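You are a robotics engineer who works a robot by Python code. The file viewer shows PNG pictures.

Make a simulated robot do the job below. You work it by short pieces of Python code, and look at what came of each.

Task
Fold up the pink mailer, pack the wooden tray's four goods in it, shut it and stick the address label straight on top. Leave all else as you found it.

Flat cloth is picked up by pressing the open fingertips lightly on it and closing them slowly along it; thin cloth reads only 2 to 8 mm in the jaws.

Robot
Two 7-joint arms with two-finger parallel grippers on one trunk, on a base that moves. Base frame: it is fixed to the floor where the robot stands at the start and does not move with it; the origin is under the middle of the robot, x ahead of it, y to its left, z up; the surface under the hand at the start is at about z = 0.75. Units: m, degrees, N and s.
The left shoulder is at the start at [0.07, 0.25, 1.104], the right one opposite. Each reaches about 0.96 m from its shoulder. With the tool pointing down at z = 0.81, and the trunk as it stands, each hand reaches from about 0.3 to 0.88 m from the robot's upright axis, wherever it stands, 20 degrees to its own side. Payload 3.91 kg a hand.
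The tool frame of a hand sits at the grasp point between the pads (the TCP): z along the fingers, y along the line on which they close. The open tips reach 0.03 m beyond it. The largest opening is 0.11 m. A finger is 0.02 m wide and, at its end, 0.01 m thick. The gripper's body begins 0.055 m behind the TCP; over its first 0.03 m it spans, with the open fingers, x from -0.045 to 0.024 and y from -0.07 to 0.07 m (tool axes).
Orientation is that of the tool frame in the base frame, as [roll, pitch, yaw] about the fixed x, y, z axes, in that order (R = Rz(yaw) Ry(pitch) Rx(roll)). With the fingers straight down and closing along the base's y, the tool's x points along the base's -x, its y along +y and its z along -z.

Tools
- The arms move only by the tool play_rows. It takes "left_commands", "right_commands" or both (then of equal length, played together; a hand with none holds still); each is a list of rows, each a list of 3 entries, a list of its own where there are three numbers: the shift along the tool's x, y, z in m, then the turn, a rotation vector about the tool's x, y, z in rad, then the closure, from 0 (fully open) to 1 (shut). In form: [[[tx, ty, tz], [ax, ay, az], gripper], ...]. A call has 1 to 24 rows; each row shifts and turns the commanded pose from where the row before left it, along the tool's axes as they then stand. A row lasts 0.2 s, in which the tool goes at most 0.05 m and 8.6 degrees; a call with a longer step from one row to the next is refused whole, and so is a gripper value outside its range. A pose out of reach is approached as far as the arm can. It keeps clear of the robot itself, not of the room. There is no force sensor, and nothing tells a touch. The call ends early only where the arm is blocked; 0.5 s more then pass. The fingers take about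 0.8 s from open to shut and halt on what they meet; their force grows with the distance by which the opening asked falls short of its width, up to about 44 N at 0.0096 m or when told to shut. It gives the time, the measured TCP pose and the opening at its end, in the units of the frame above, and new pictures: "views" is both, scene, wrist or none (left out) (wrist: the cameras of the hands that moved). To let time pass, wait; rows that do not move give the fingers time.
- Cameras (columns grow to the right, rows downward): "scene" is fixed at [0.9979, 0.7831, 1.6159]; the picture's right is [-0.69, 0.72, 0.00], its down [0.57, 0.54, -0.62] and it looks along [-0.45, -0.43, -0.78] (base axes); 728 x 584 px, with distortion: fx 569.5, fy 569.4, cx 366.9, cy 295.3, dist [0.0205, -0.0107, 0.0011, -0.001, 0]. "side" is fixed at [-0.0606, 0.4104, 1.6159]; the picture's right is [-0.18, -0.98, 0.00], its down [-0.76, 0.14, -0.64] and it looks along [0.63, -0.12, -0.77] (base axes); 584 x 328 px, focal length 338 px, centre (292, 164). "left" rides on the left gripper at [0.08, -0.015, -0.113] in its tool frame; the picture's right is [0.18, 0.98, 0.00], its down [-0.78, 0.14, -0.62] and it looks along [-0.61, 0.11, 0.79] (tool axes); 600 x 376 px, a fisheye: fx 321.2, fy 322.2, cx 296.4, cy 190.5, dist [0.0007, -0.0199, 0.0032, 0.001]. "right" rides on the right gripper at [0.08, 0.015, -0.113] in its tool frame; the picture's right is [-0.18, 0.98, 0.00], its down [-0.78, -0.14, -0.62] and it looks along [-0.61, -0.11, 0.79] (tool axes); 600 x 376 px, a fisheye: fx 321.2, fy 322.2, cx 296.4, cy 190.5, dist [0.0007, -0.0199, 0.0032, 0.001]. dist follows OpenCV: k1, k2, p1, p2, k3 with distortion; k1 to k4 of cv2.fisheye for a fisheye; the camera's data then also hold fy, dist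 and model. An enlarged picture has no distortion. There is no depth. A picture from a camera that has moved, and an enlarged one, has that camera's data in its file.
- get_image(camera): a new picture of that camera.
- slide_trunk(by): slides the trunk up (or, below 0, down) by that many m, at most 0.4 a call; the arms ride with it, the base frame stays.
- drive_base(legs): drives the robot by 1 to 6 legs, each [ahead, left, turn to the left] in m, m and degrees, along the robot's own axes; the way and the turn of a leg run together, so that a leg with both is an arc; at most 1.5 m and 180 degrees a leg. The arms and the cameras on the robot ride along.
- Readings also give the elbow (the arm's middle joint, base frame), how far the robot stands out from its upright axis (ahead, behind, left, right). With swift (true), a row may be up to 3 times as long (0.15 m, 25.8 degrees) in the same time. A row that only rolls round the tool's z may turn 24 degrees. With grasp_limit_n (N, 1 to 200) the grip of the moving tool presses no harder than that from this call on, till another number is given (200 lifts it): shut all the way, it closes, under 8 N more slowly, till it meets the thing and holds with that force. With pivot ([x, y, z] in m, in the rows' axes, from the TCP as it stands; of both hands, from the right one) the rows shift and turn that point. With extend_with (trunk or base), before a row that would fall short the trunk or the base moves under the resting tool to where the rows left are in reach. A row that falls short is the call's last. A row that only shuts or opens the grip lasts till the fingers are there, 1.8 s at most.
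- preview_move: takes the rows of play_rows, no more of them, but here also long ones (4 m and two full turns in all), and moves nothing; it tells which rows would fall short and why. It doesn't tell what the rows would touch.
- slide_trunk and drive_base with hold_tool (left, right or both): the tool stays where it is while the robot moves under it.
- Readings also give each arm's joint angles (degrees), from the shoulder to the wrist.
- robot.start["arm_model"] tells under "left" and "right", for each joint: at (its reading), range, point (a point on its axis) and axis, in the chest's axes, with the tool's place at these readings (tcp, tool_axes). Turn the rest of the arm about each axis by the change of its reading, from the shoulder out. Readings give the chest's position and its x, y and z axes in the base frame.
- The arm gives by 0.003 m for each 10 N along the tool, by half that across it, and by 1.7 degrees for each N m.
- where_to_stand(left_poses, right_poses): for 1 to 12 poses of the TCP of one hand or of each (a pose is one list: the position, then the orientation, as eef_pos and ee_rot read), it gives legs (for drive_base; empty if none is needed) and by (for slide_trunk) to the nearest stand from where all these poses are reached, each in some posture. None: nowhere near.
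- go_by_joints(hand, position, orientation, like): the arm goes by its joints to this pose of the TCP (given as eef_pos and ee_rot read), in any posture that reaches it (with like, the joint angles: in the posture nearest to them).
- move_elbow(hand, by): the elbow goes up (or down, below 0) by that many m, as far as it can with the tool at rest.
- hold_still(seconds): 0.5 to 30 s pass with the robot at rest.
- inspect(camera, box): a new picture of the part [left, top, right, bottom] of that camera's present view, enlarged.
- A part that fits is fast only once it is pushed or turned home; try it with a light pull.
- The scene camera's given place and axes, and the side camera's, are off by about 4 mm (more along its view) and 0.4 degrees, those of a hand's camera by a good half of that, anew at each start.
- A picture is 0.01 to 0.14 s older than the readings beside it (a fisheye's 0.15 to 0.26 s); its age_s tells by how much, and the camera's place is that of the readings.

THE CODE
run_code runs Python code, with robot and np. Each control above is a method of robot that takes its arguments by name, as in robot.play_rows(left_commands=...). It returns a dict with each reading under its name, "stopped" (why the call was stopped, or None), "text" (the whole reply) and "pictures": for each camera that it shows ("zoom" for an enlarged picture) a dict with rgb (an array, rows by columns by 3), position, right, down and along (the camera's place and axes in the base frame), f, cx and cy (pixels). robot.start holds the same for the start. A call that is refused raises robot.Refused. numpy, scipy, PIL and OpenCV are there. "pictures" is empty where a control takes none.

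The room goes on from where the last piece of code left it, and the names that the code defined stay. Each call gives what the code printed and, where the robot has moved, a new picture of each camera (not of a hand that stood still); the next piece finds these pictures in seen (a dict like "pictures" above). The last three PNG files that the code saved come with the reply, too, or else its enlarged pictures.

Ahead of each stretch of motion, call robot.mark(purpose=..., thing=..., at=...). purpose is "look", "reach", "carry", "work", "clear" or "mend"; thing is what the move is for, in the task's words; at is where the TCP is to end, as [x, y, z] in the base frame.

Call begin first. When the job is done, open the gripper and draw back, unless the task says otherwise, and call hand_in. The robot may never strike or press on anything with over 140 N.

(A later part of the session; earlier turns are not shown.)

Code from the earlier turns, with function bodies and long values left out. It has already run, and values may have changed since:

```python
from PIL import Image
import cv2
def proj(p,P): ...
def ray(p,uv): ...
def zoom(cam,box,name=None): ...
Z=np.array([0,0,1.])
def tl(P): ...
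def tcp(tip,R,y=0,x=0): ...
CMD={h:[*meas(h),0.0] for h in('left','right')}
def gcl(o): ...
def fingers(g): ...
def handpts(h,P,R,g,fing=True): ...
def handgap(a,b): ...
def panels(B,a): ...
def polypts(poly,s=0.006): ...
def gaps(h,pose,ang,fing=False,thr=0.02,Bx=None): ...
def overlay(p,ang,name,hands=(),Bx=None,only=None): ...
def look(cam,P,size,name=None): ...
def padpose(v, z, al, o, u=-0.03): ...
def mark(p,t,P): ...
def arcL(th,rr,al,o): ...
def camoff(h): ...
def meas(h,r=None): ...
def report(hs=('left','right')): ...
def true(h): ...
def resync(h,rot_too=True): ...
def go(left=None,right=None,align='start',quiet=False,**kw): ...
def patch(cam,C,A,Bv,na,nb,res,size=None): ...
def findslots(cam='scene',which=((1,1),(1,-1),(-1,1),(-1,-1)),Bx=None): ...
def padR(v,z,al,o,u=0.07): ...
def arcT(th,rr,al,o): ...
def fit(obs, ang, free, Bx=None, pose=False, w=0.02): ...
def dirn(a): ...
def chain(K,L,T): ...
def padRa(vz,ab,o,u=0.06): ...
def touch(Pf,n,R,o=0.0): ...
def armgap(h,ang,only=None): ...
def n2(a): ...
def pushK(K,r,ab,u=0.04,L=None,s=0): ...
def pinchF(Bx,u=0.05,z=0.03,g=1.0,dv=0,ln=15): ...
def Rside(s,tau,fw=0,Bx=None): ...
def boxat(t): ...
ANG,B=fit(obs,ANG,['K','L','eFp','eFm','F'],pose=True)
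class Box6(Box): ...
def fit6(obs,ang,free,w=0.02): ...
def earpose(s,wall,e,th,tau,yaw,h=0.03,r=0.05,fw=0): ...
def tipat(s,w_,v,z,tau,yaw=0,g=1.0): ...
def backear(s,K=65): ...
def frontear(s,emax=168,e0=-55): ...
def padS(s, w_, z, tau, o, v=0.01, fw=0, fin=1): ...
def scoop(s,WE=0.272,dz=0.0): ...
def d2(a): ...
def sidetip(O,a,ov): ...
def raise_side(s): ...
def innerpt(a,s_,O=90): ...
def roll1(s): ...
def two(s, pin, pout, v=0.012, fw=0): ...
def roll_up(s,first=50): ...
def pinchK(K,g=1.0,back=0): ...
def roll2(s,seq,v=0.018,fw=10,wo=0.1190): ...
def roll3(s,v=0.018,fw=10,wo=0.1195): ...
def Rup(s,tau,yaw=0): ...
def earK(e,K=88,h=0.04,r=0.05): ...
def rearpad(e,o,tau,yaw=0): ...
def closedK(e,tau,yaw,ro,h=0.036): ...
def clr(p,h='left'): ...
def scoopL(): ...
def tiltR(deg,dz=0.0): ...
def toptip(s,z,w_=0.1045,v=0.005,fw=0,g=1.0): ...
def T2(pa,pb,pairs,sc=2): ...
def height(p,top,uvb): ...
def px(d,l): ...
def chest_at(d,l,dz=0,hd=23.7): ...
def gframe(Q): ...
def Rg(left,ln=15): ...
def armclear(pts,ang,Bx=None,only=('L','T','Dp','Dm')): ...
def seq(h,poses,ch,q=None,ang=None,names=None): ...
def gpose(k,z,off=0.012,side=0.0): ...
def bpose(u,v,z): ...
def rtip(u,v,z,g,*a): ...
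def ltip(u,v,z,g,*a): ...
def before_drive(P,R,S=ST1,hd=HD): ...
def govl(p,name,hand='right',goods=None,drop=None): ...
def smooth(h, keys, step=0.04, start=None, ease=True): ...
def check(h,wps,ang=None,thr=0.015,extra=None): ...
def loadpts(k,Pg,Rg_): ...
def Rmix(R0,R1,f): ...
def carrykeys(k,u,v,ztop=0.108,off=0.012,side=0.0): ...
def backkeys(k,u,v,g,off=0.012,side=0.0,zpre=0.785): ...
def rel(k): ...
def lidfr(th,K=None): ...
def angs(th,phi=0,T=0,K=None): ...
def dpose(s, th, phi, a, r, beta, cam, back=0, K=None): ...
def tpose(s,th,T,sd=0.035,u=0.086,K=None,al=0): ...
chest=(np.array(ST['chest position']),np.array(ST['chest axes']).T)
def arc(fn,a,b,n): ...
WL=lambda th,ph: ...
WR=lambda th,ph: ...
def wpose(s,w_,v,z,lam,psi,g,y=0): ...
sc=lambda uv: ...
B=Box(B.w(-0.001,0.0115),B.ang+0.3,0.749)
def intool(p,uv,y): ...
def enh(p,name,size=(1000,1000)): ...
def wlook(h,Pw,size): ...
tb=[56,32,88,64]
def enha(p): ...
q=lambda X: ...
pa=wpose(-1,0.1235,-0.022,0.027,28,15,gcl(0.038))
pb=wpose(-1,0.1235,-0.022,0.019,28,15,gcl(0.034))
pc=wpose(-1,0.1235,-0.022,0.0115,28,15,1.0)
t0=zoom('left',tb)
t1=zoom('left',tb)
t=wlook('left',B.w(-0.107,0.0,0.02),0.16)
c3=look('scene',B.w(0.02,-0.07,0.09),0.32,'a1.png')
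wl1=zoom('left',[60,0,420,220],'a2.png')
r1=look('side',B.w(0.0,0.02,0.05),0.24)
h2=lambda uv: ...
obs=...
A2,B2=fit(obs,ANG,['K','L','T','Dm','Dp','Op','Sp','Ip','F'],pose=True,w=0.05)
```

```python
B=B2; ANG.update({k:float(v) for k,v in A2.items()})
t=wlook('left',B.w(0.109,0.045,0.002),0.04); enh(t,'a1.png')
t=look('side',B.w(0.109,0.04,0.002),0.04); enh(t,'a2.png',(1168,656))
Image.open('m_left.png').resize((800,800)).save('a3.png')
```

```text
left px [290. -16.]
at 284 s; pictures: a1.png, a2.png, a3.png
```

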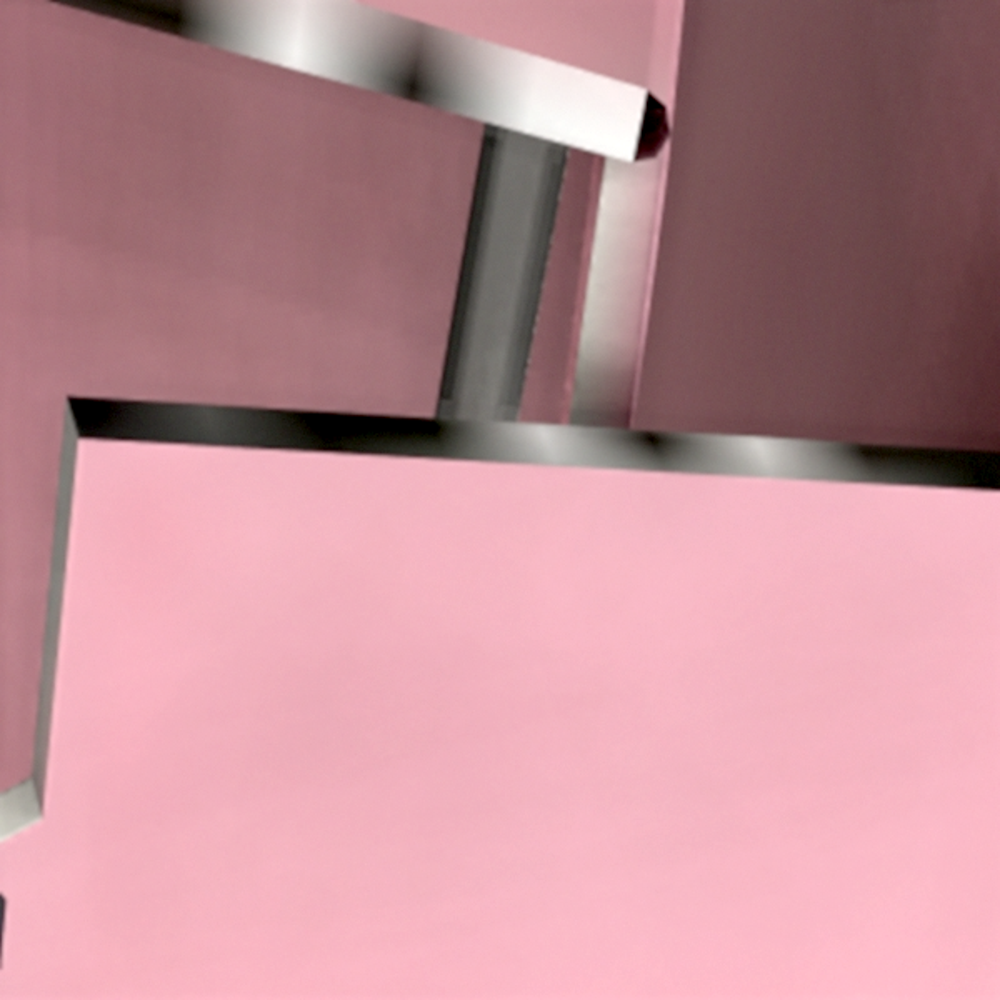

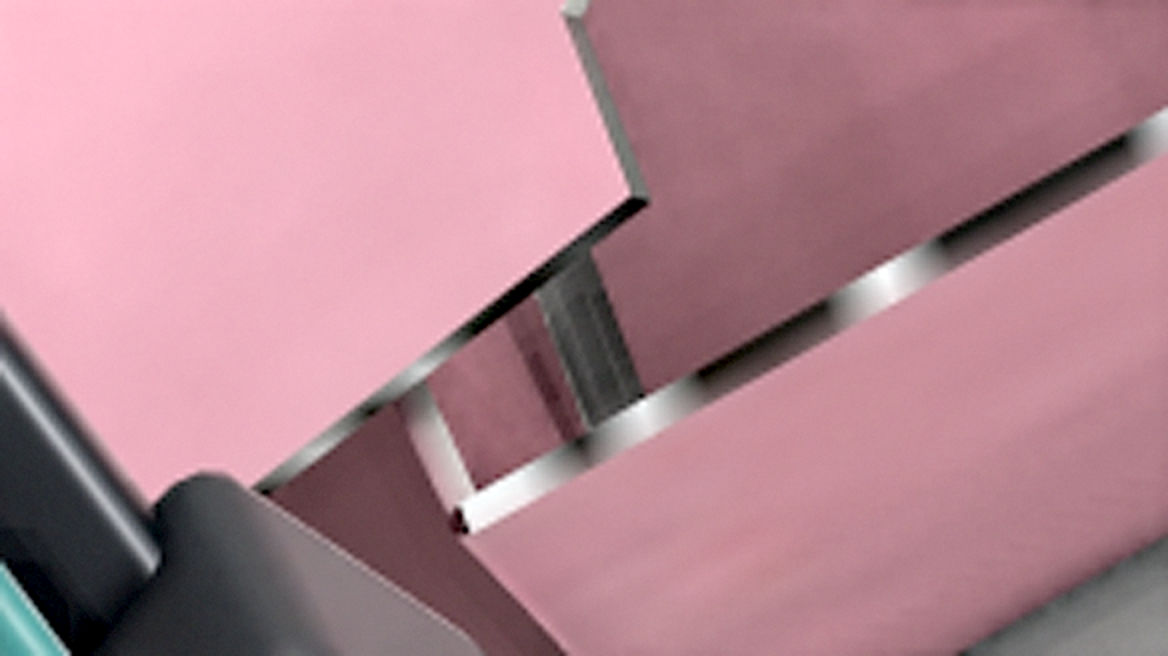

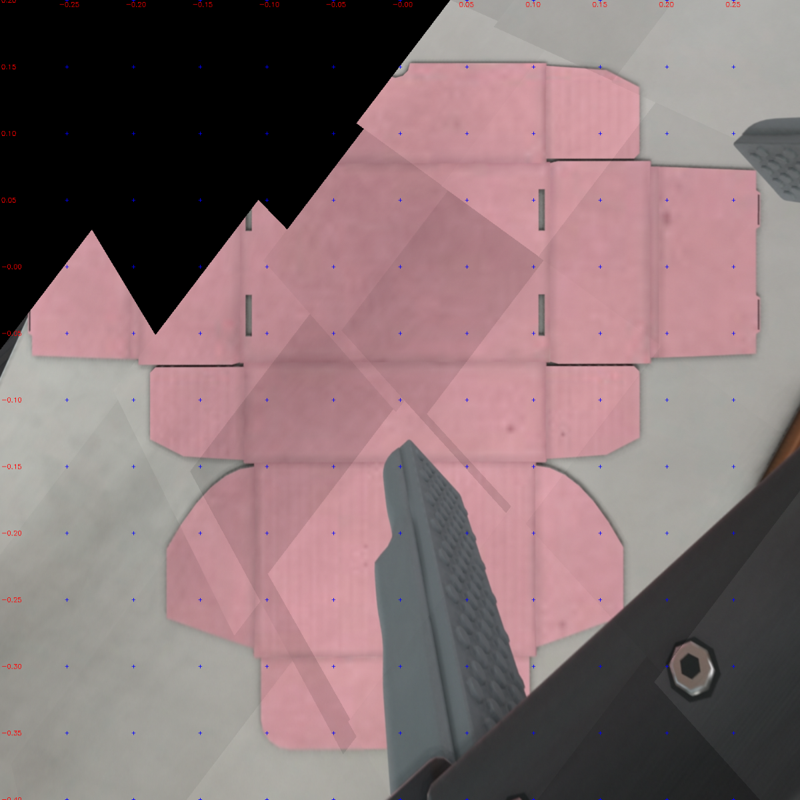

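```python
p0=B.w(-0.108,-0.04,0.003)
def tabview(h,p0,size,name):
    t=wlook(h,p0,size); s_=1000/600
    q=lambda X: proj(t,X)[0]*s_
    dv=q(p0+0.015*B.V)-q(p0-0.015*B.V); n=np.array([dv[1],-dv[0]])/np.linalg.norm(dv); n*=np.sign(n[0])
    print(h,'slot px',np.linalg.norm(dv).round(),'n',n.round(2),'ku',((q(p0+0.001*B.U)-q(p0))@n).round(1),'kz(down)',((q(p0-0.001*Z)-q(p0))@n).round(1),B.l(t['position']).round(3))
    Image.fromarray(enha(t)).resize((1000,1000),Image.BICUBIC).save(name); return t
tabview('right',p0,0.045,'a1.png'); tabview('left',p0,0.04,'a2.png'); tabview('left',B.w(-0.108,0.035,0.003),0.04,'a3.png');
```

```text
right px [266. 114.]
right slot px 647.0 n [ 0.99 -0.12] ku -21.0 kz(down) -1.6 [-0.094 -0.027  0.184]
left px [68. 47.]
left slot px 508.0 n [ 0.86 -0.52] ku 12.0 kz(down) 11.0 [0.108 0.146 0.238]
left px [ 53. -15.]
left slot px 794.0 n [ 0.86 -0.52] ku 13.8 kz(down) 12.7 [0.108 0.146 0.238]
at 284 s; pictures: a1.png, a2.png, a3.png
```

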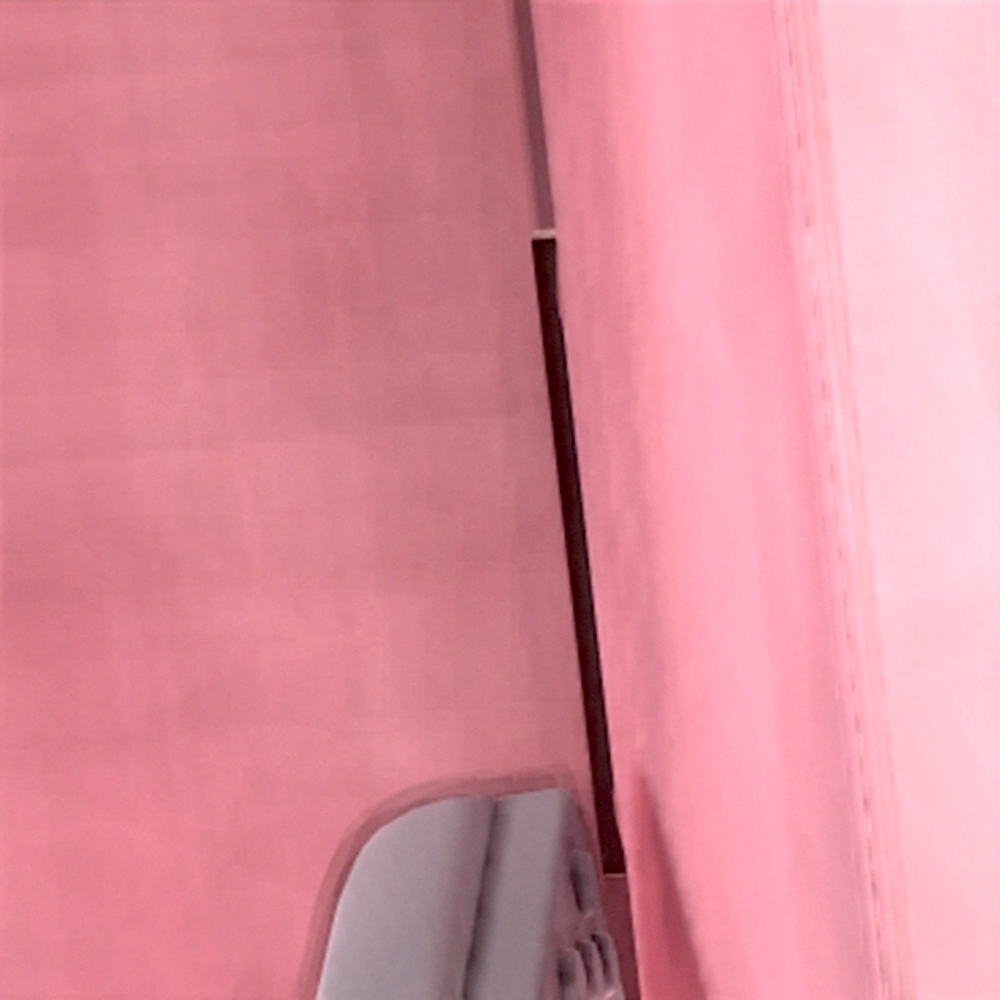

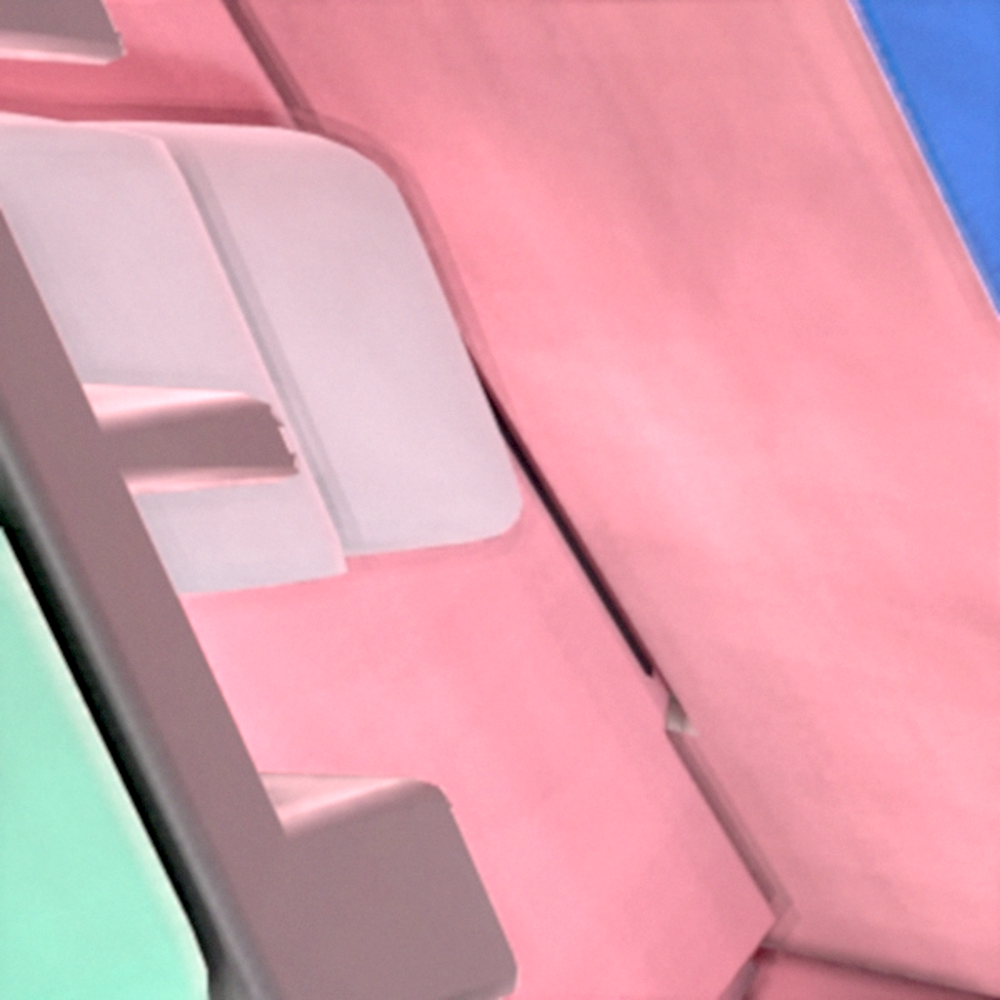

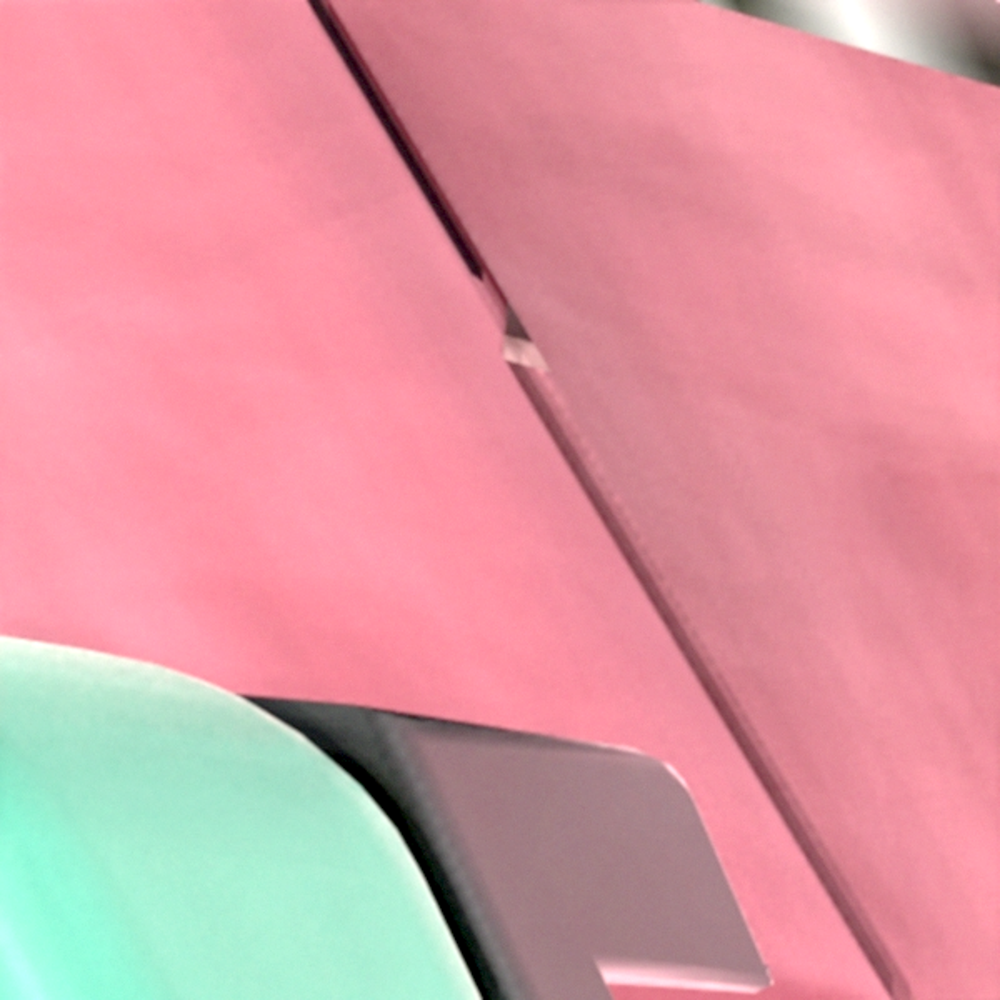

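```python
def twotip(o,i,v,lam,s=1):
    o=np.array(o,float); i=np.array(i,float); d=o-i; op=np.linalg.norm(d); tau=90+np.degrees(np.arctan2(d[1],d[0])); c=(o+i)/2
    R=Rside(s,tau,lam); return (tcp(B.w(s*c[0],v,c[1]),R),R,gcl(op)),tau,op
def Oface(O,r): a=np.radians(O); return np.array([0.1148+r*np.cos(a)+0.0013*np.sin(a),0.001+r*np.sin(a)-0.0013*np.cos(a)])
V0=0.005; LM=20
K1=[((0.178,0.050),(0.088,0.102)),((0.166,0.047),(0.080,0.097)),((0.150,0.055),(0.075,0.096)),((0.135,0.062),(0.072,0.094)),((0.1215,0.065),(0.070,0.090))]
ph1=[]
for o,i in K1:
    w,tau,op=twotip(o,i,V0,LM); ph1.append(w); print(round(tau),round(op,3))
pre=twotip((0.190,0.078),(0.098,0.122),V0+0.004,LM)[0]
for w,O in zip([pre]+ph1,(48,48,48,60,73,86)):
    A=dict(ANG,Op=O,Sp=58+(O-48)*0.1,Ip=57-(O-48)*0.65); print(O,gaps('left',w,A,fing=True,thr=0.015),round(handgap(w,CMD['right']),3))
seq('left',[pre]+ph1,chest)
```

```text
60 0.104
60 0.099
61 0.085
63 0.071
64 0.057
48 {} 0.109
48 {'Op': 14} 0.103
48 {'Op': 5, 'Ip': 10} 0.097
60 {'Op': 3, 'Ip': 7} 0.092
73 {'Op': 2, 'Ip': 6} 0.089
86 {'eFp': 8, 'eKp': 13, 'Op': 2, 'Ip': 6} 0.087
  0 left [ 74.  58. -82. 121.  74. -58.  67.] err 0.000 0.0 elbow [-0.06  0.92  1.04] clear 124
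  1 left [ 70.  57. -82. 119.  73. -52.  66.] err 0.000 0.0 elbow [-0.06  0.92  1.02] clear 109
  2 left [ 69.  56. -81. 119.  71. -52.  67.] err 0.000 0.0 elbow [-0.06  0.92  1.02] clear 102
  3 left [ 70.  54. -81. 120.  69. -55.  69.] err 0.000 0.0 elbow [-0.05  0.91  1.02] clear 98
  4 left [ 70.  52. -81. 120.  68. -58.  71.] err 0.000 0.0 elbow [-0.03  0.9   1.02] clear 95
  5 left [ 70.  51. -81. 120.  67. -60.  73.] err 0.000 0.0 elbow [-0.03  0.89  1.01] clear 92
at 284 s; pictures: none, as the robot has not moved
```

```python
mark('mend','left side wall: raise and roll in again',ph1[-1][0])
wp=smooth('left',[pre,ph1[0]],step=0.025)+[w+(0.009,) for w in ph1[1:]]
go(left=wp)
A=dict(ANG,Op=86,Sp=55,Ip=40)
wl1=zoom('left',[120,0,480,230]); overlay(wl1,A,'a1.png',only=('F','Op','Ip'),hands=('left',))
c3=look('scene',B.w(0.11,-0.03,0.07),0.18); overlay(c3,A,'a2.png',only=('Op','K'))
wr1=zoom('right',[0,60,200,330],'a3.png')
```

```text
left tip(box) [96.1  5.1 78.1] err [0.4 0.2 0.6] read-cam [-0.3  0.9 -0.1] rot err [ 0.1 -0.2 -0.1] open 0.0791 q [ 72.  51. -83. 121.  66. -59.  74.]
at 288 s; pictures: scene, left, side, a1.png, a2.png, a3.png
```

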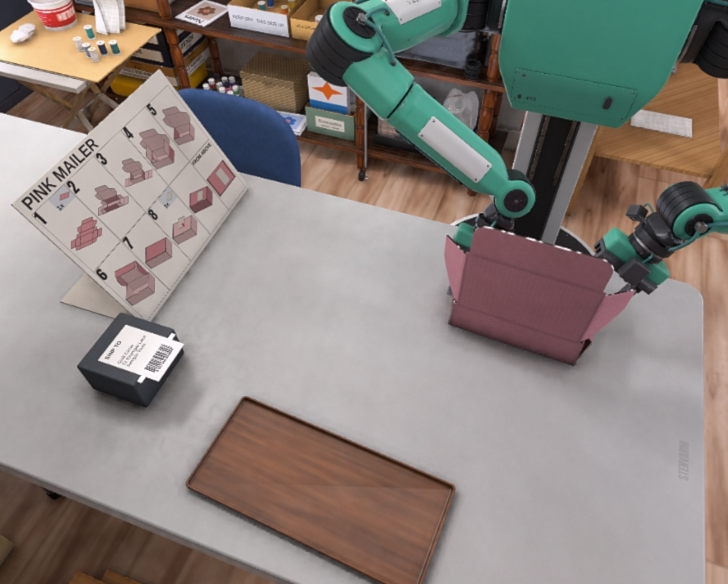

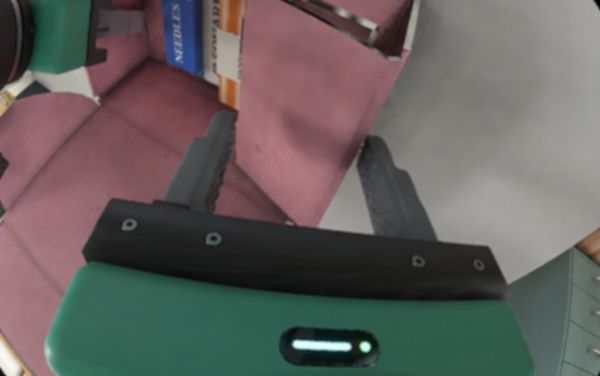

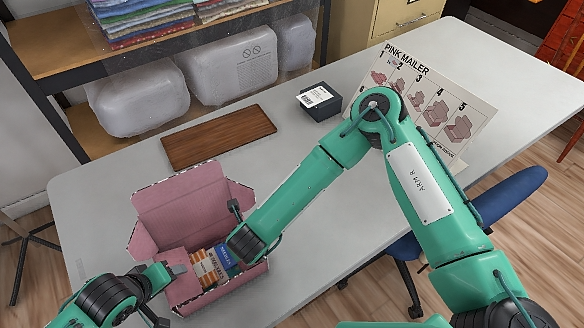

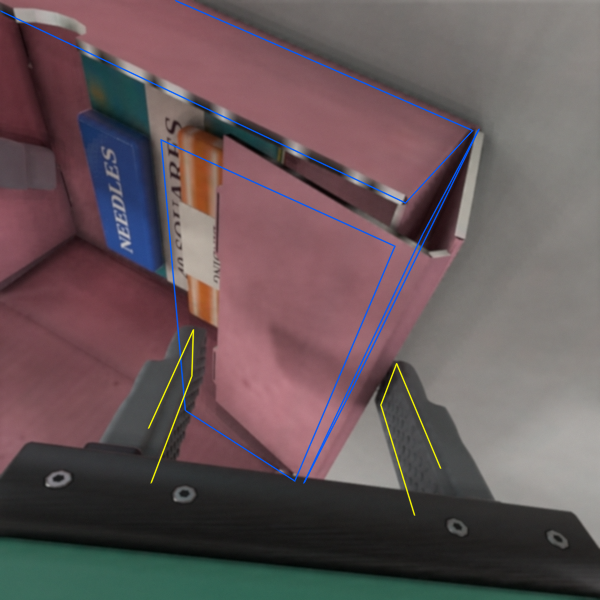

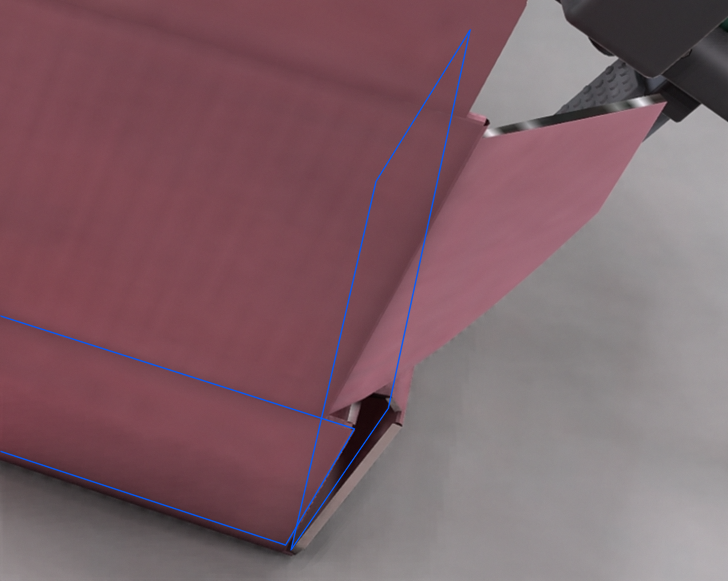

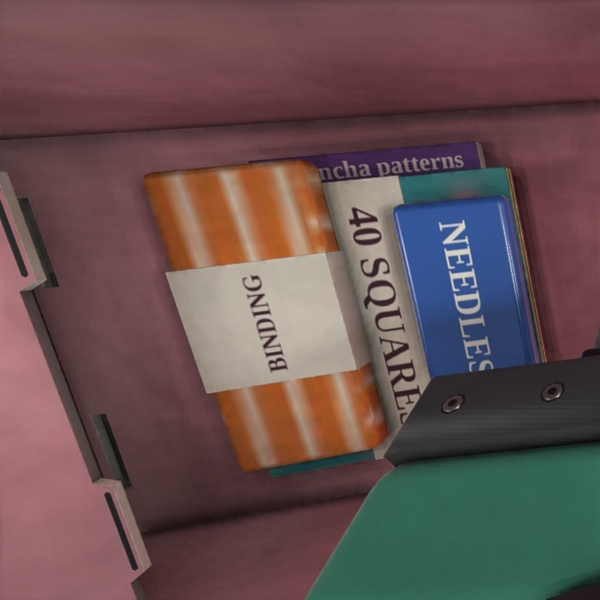

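```python
r=robot.get_image(camera='left'); print({k:r[k] for k in r if 'opening' in k or k=='time'}); print(CMD['left'][2],0.11*(1-CMD['left'][2]))
wl1=zoom('left',[120,0,480,230]); 
overlay(wl1,A,'a1.png',only=('F',),hands=('left',))
c3=look('scene',B.w(0.11,-0.03,0.07),0.18,'a2.png')
```

```text
{}
0.47957026657000423 0.05724727067729953
at 288 s; pictures: a1.png, a2.png
```

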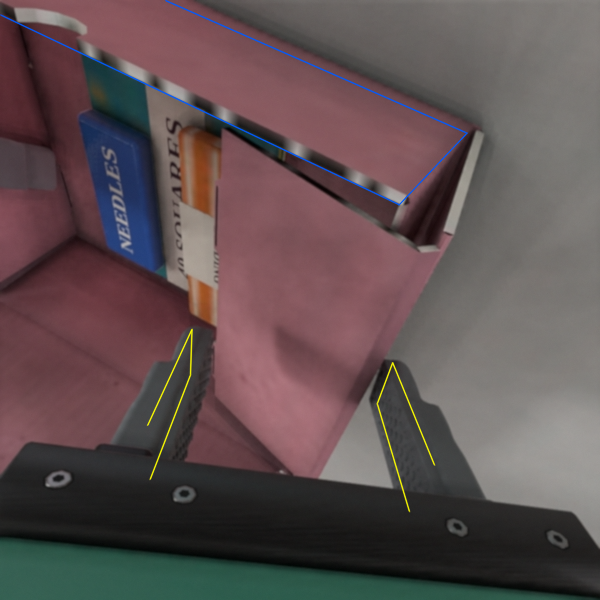

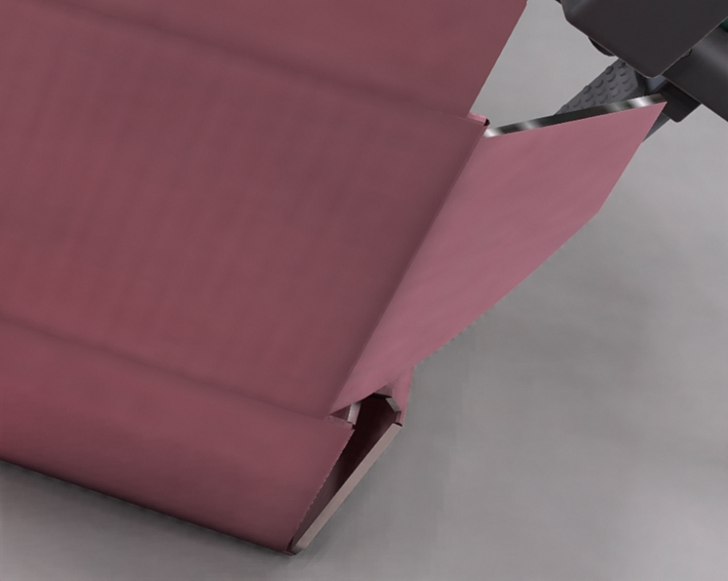

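```python
obs=[(c3,'Op',1,(401,424)),(c3,'Op',0,(295,549)),(c3,'K',2,(352,428)),(wl1,'Op',2,(449,235)),(wl1,'Op',3,(478,131)),(wl1,'Ip',2,(223,128)),(wl1,'Ip',3,(419,247)),(wl1,'Ip',1,(216,400)),(wl1,'F',2,(405,199))]
A2,B2=fit(obs,dict(ANG,Op=80,Sp=58,Ip=60),['Op','Sp','Ip','F','K'],pose=True,w=0.3)
print([ (B.l(p)*1000).round(1) for p in panels(B2,A2)['Ip']],[ (B.l(p)*1000).round(1) for p in panels(B2,A2)['Op']])
overlay(wl1,A2,'a1.png',Bx=B2,only=('F','Op','Ip'),hands=('left',))
P,R=true('left')
for uv in[(207,327),(388,361)]: print((intool(wl1,uv,0)*0).round(), end=' ')
def onplane_tool(p,uv,ax,val):
    o=R.T@(p['position']-P); d=R.T@ray(p,uv); return o+d*(val-o[ax])/d[ax]
print([(onplane_tool(wl1,uv,0,0.01)*1000).round(1) for uv in[(207,328),(386,363)]])
```

```text
{'Op': np.float64(81.6), 'Sp': np.float64(58.7), 'Ip': np.float64(54.1), 'F': np.float64(86.0), 'K': np.float64(81.3)} pose [ 0.5712  2.2971 -0.4424] rms px 3.9
[array([121.6, -70.1,  81.7]), array([ 50.5, -66.6,  63.4]), array([51.5, 70.4, 63.4]), array([122.7,  72.9,  81.7])] [array([114.8, -73.8,   1. ]), array([126.2, -73.9,  77.9]), array([127.4,  76.5,  77.9]), array([115.9,  76.6,   1. ])]
[ 0.  0. -0.] [ 0. -0. -0.] [array([ 10. , -34.3,  32.9]), array([10. , 36.6, 28.4])]
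at 288 s; pictures: a1.png
```

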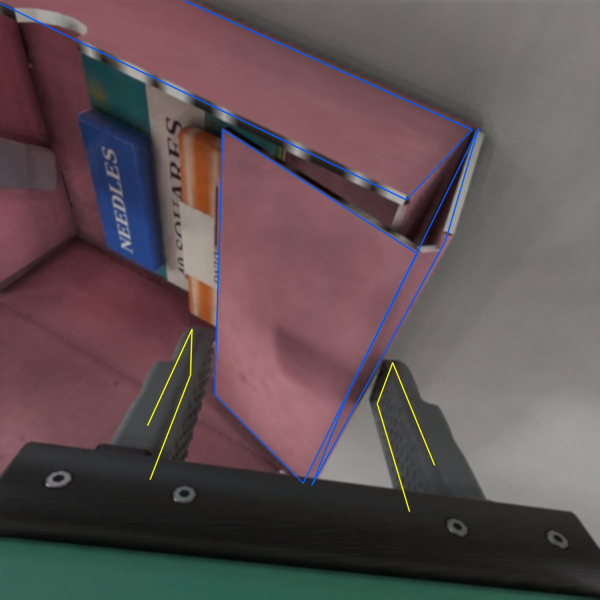

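```python
K2=[((0.1215,0.063),(0.071,0.080)),((0.1215,0.060),(0.073,0.069)),((0.1215,0.056),(0.078,0.059)),((0.121,0.050),(0.086,0.050)),((0.121,0.043),(0.095,0.043)),((0.1215,0.038),(0.1025,0.037))]
ph2=[]
for j,(o,i) in enumerate(K2):
    w,tau,op=twotip(o,i,V0,LM); ph2.append(w+(0.008,6,2)); print(round(tau),round(op,3),round(handgap(w,CMD['right']),3))
go(left=ph2,grasp_limit_n=30)
A=dict(ANG,Op=87,Sp=85,Ip=88)
wl1=zoom('left',[150,0,450,200]); overlay(wl1,A,'a1.png',only=('F','Op','Ip'),hands=('left',))
wr1=zoom('right',[0,100,60,330],'a2.png')
```

```text
71 0.053 0.078
79 0.049 0.067
86 0.044 0.057
90 0.035 0.054
90 0.026 0.059
93 0.019 0.057
left tip(box) [110.8   5.1  40. ] err [-1.1  0.1  2.5] read-cam [-0.9  0.7  0.8] rot err [ 0.3 -0.2 -0.1] open 0.0194 q [ 78.  39. -93. 118.  56. -84.  79.]
at 291 s; pictures: scene, left, side, a1.png, a2.png
```

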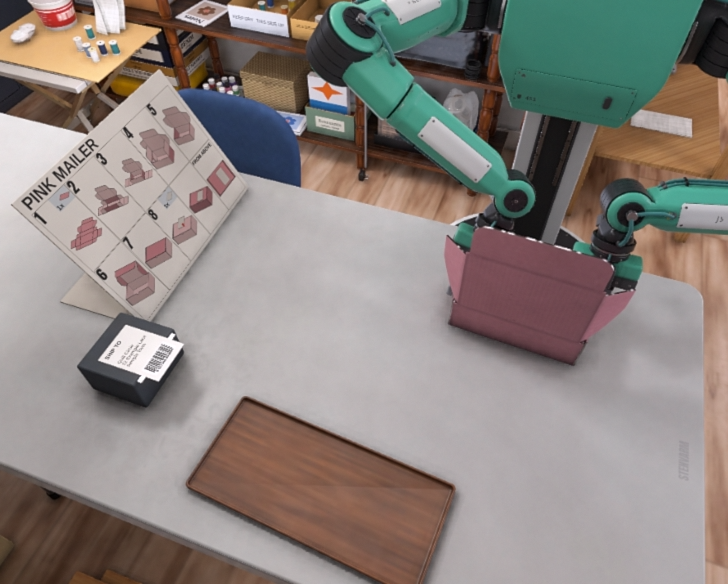

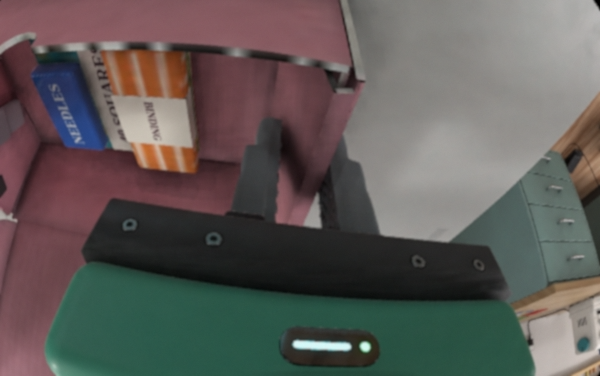

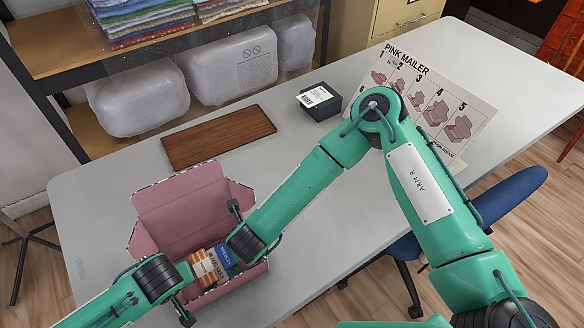

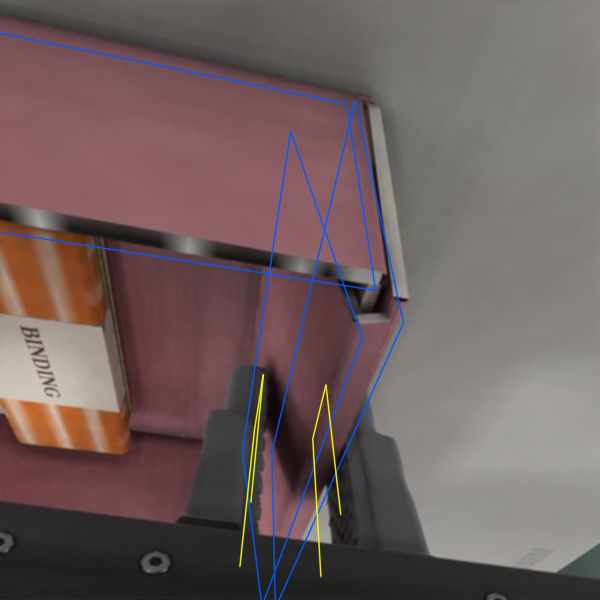

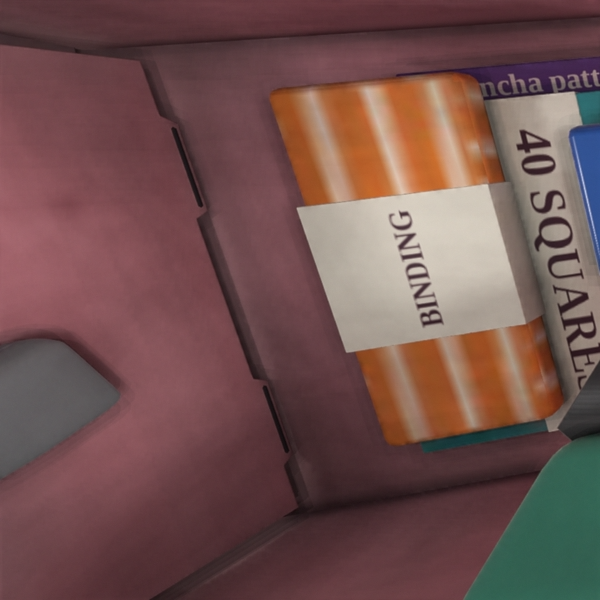

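```python
go(left=[wpose(1,0.1135,V0,0.040,LM,5,gcl(0.014))+(0.002,),(None,None,1.0)],grasp_limit_n=15)
tabview('right',B.w(0.108,-0.04,0.003),0.045,'a1.png'); tabview('right',B.w(0.108,0.04,0.003),0.045,'a2.png')
wl1=zoom('left',[220,0,420,200],'a3.png')
```

```text
left tip(box) [113.    4.8  40.7] err [-0.1 -0.3  0.8] read-cam [ 0.   0.6 -0.1] rot err [ 0.8  0.  -0.1] open 0.0108 q [ 78.  38. -93. 118.  56. -85.  78.]
right px [-21. 170.]
right slot px 824.0 n [ 0.93 -0.36] ku -30.1 kz(down) 33.3 [-0.094 -0.027  0.184]
right px [  3. 276.]
right slot px 581.0 n [ 0.93 -0.36] ku -23.2 kz(down) 25.8 [-0.094 -0.027  0.184]
at 292 s; pictures: scene, left, side, a1.png, a2.png, a3.png
```

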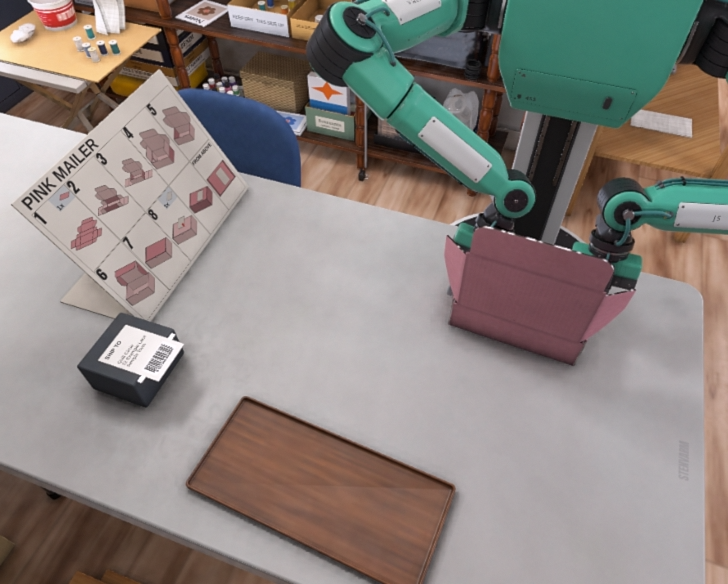

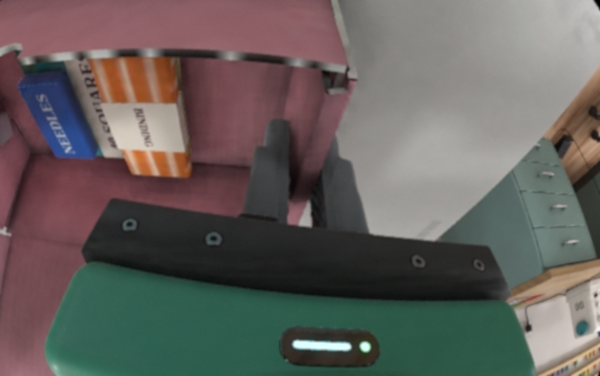

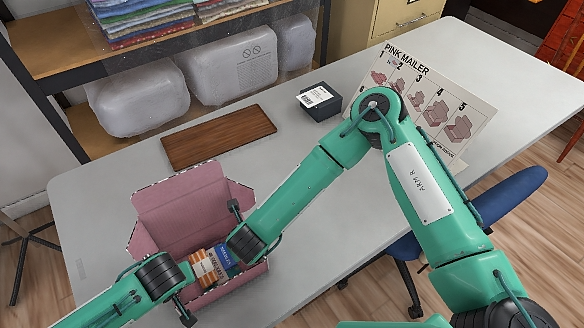

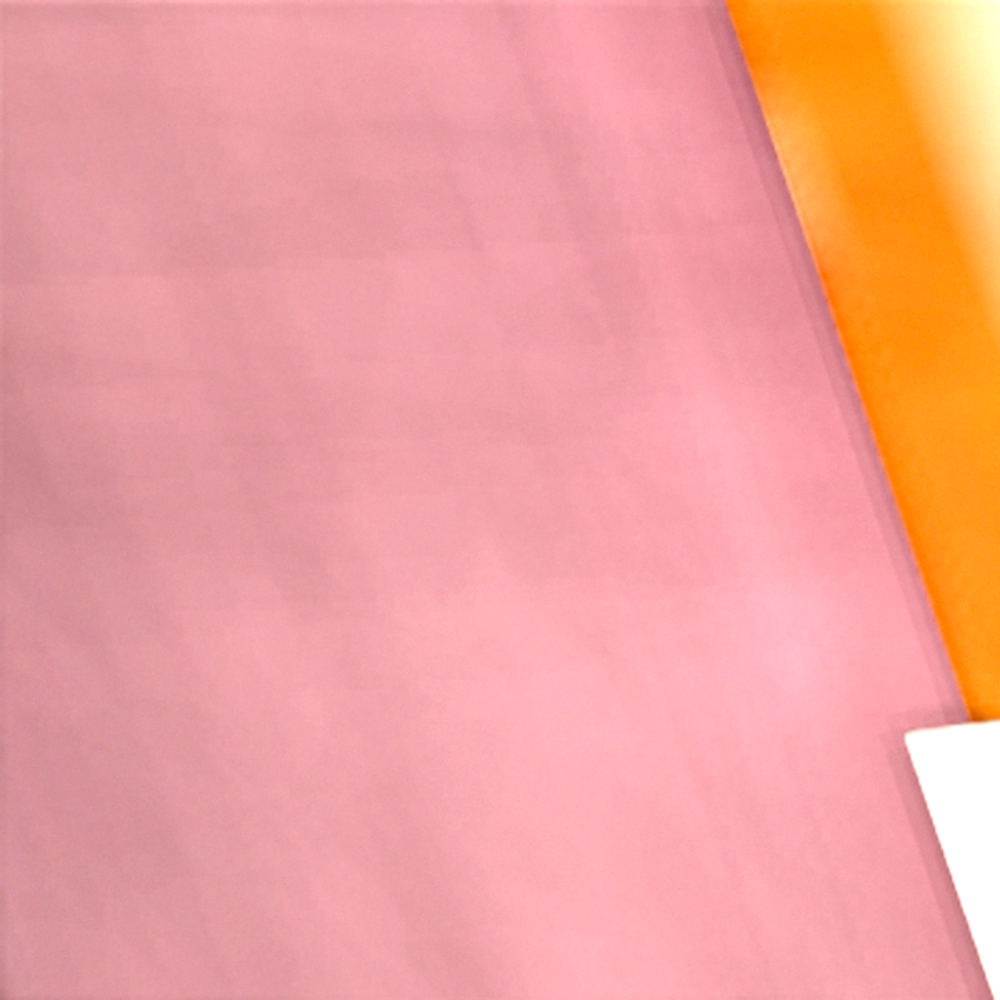

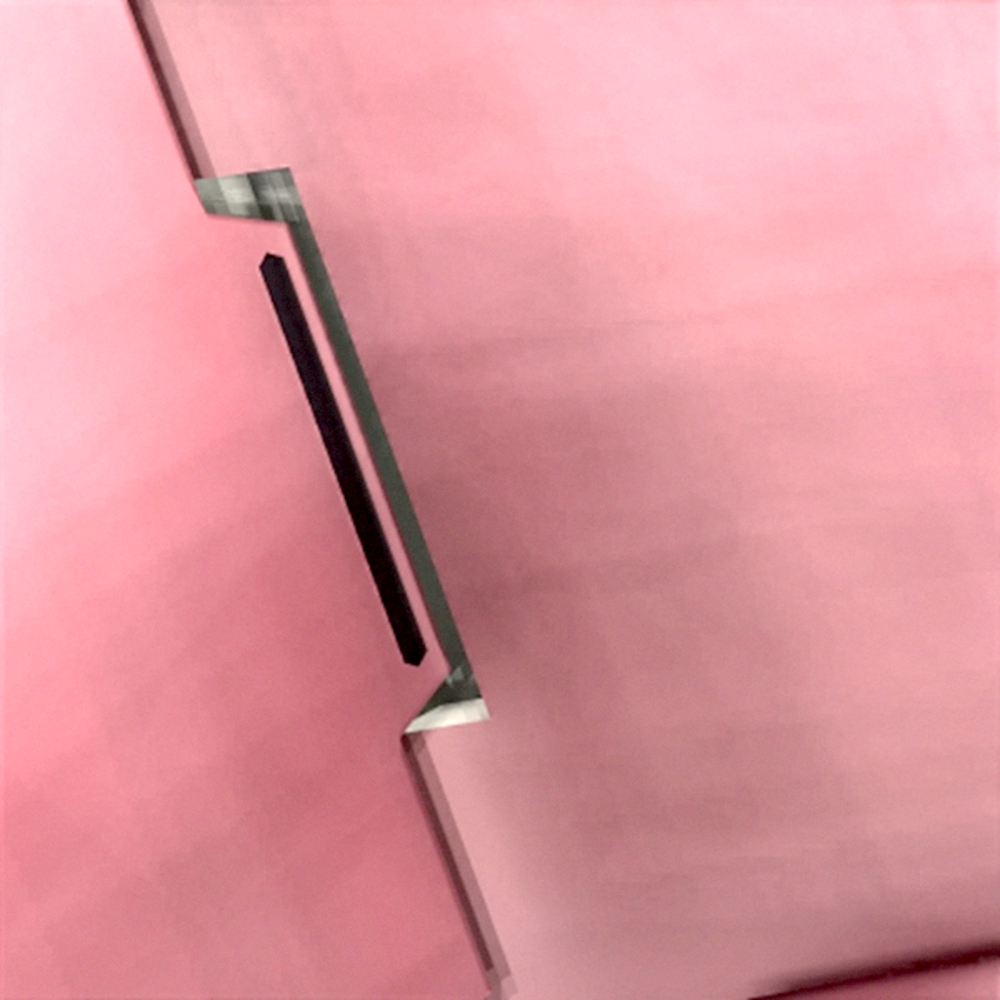

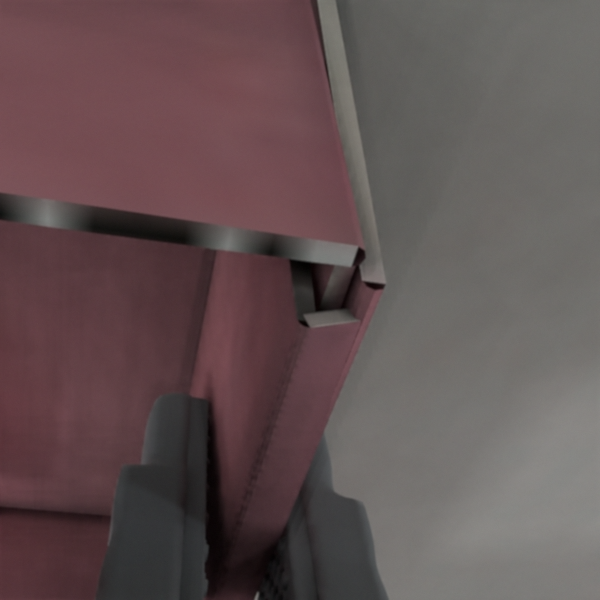

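```python
go(left=[wpose(1,0.1135,V0,0.026,LM,5,1.0)+(0.004,)])
tabview('right',B.w(0.108,0.04,0.003),0.045,'a2.png')
wl1=zoom('left',[220,0,420,200],'a3.png')
```

```text
left tip(box) [112.7   4.9  38.6] err [-0.1  0.2 12.5] read-cam [-0.5  0.3  0.4] rot err [ 1.4 -0.8 -0.3] open 0.0108 q [ 79.  38. -94. 118.  56. -84.  79.]
right px [  3. 276.]
right slot px 581.0 n [ 0.93 -0.36] ku -23.3 kz(down) 25.8 [-0.094 -0.027  0.184]
at 293 s; pictures: scene, left, side, a2.png, a3.png
```

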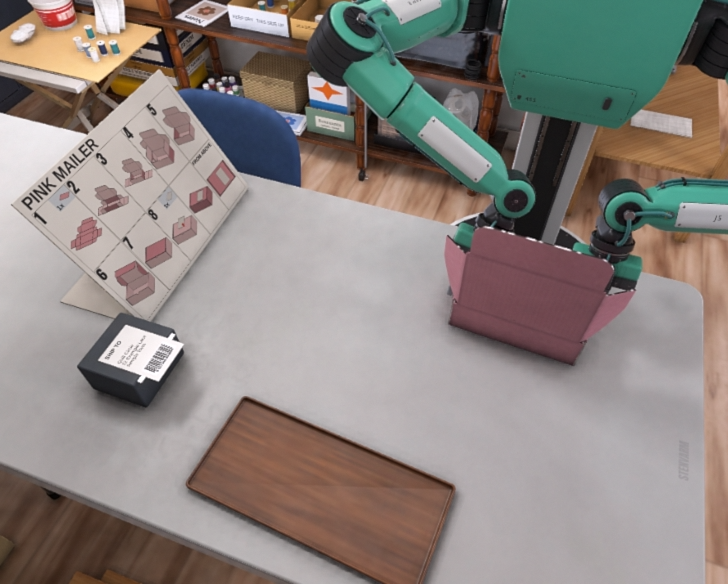

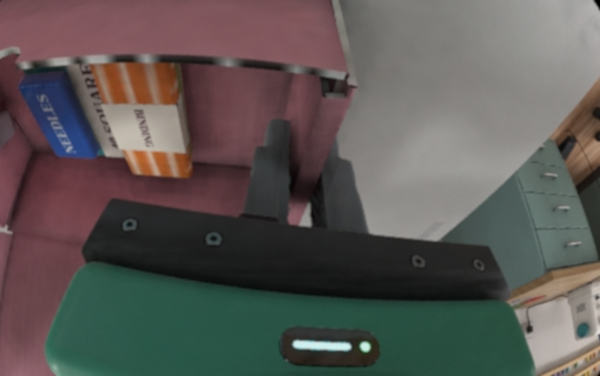

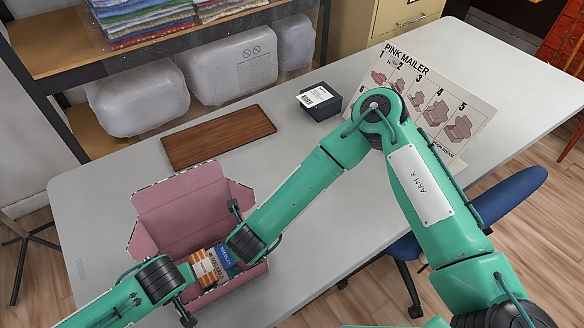

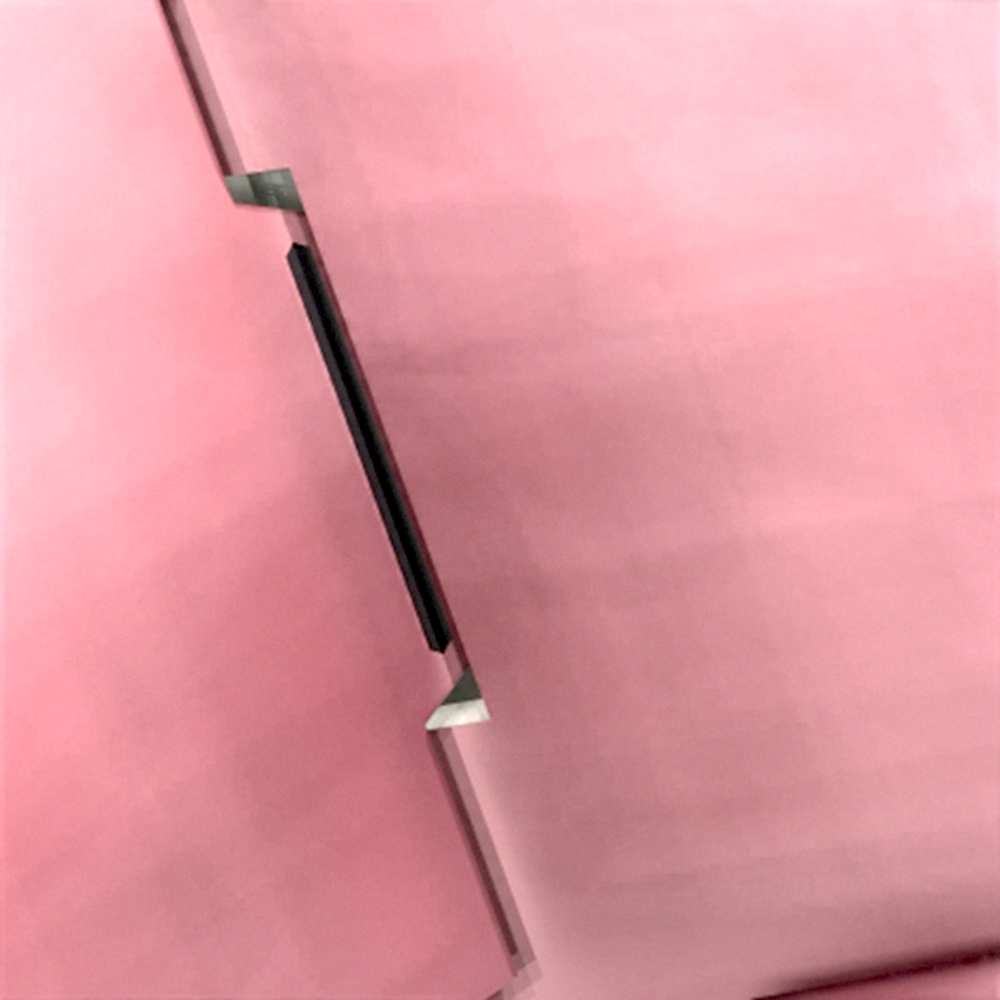

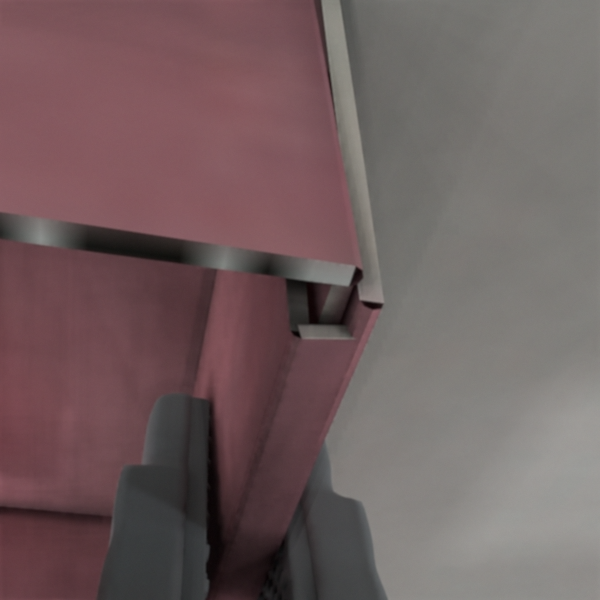

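```python
tabview('left',B.w(0.108,-0.03,0.003),0.05,'a1.png')
t=wlook('left',B.w(0.112,0.072,0.076),0.025); 
def ovl_lines(t,name,s):
    im=cv2.resize(t['rgb'],None,fx=1000/600,fy=1000/600,interpolation=cv2.INTER_CUBIC)
    for z in(0.076,0.079):
        Q=np.array([B.w(s*0.100,0.0715,z),B.w(s*0.122,0.0715,z)]); cv2.polylines(im,[(proj(t,Q)*1000/600*16).astype(np.int32)],False,(0,255,255),1,cv2.LINE_AA,4)
    Image.fromarray(im).save(name)
ovl_lines(t,'a2.png',1)
t=wlook('left',B.w(-0.112,0.072,0.076),0.04); ovl_lines(t,'a3.png',-1)
```

```text
left px [280. 134.]
left slot px 358.0 n [0.98 0.18] ku 17.7 kz(down) -2.0 [0.092 0.13  0.143]
left px [332.  97.]
left px [-105.  105.]
Traceback (most recent call last):
  File "code151", line 9, in <module>
    t=wlook('left',B.w(-0.112,0.072,0.076),0.04); ovl_lines(t,'a3.png',-1)
  File "code132", line 11, in wlook
    return zoom(h,[max(0,uv[0]-s),max(0,uv[1]-s),min(600,uv[0]+s),min(376,uv[1]+s)])
  File "code9", line 9, in zoom
    r=robot.inspect(camera=cam,box=[int(b) for b in box]); p=fix(r['pictures']['zoom'],cam)
Refused: -76 is not a number from 0 to 600
at 293 s; pictures: a1.png, a2.png
```

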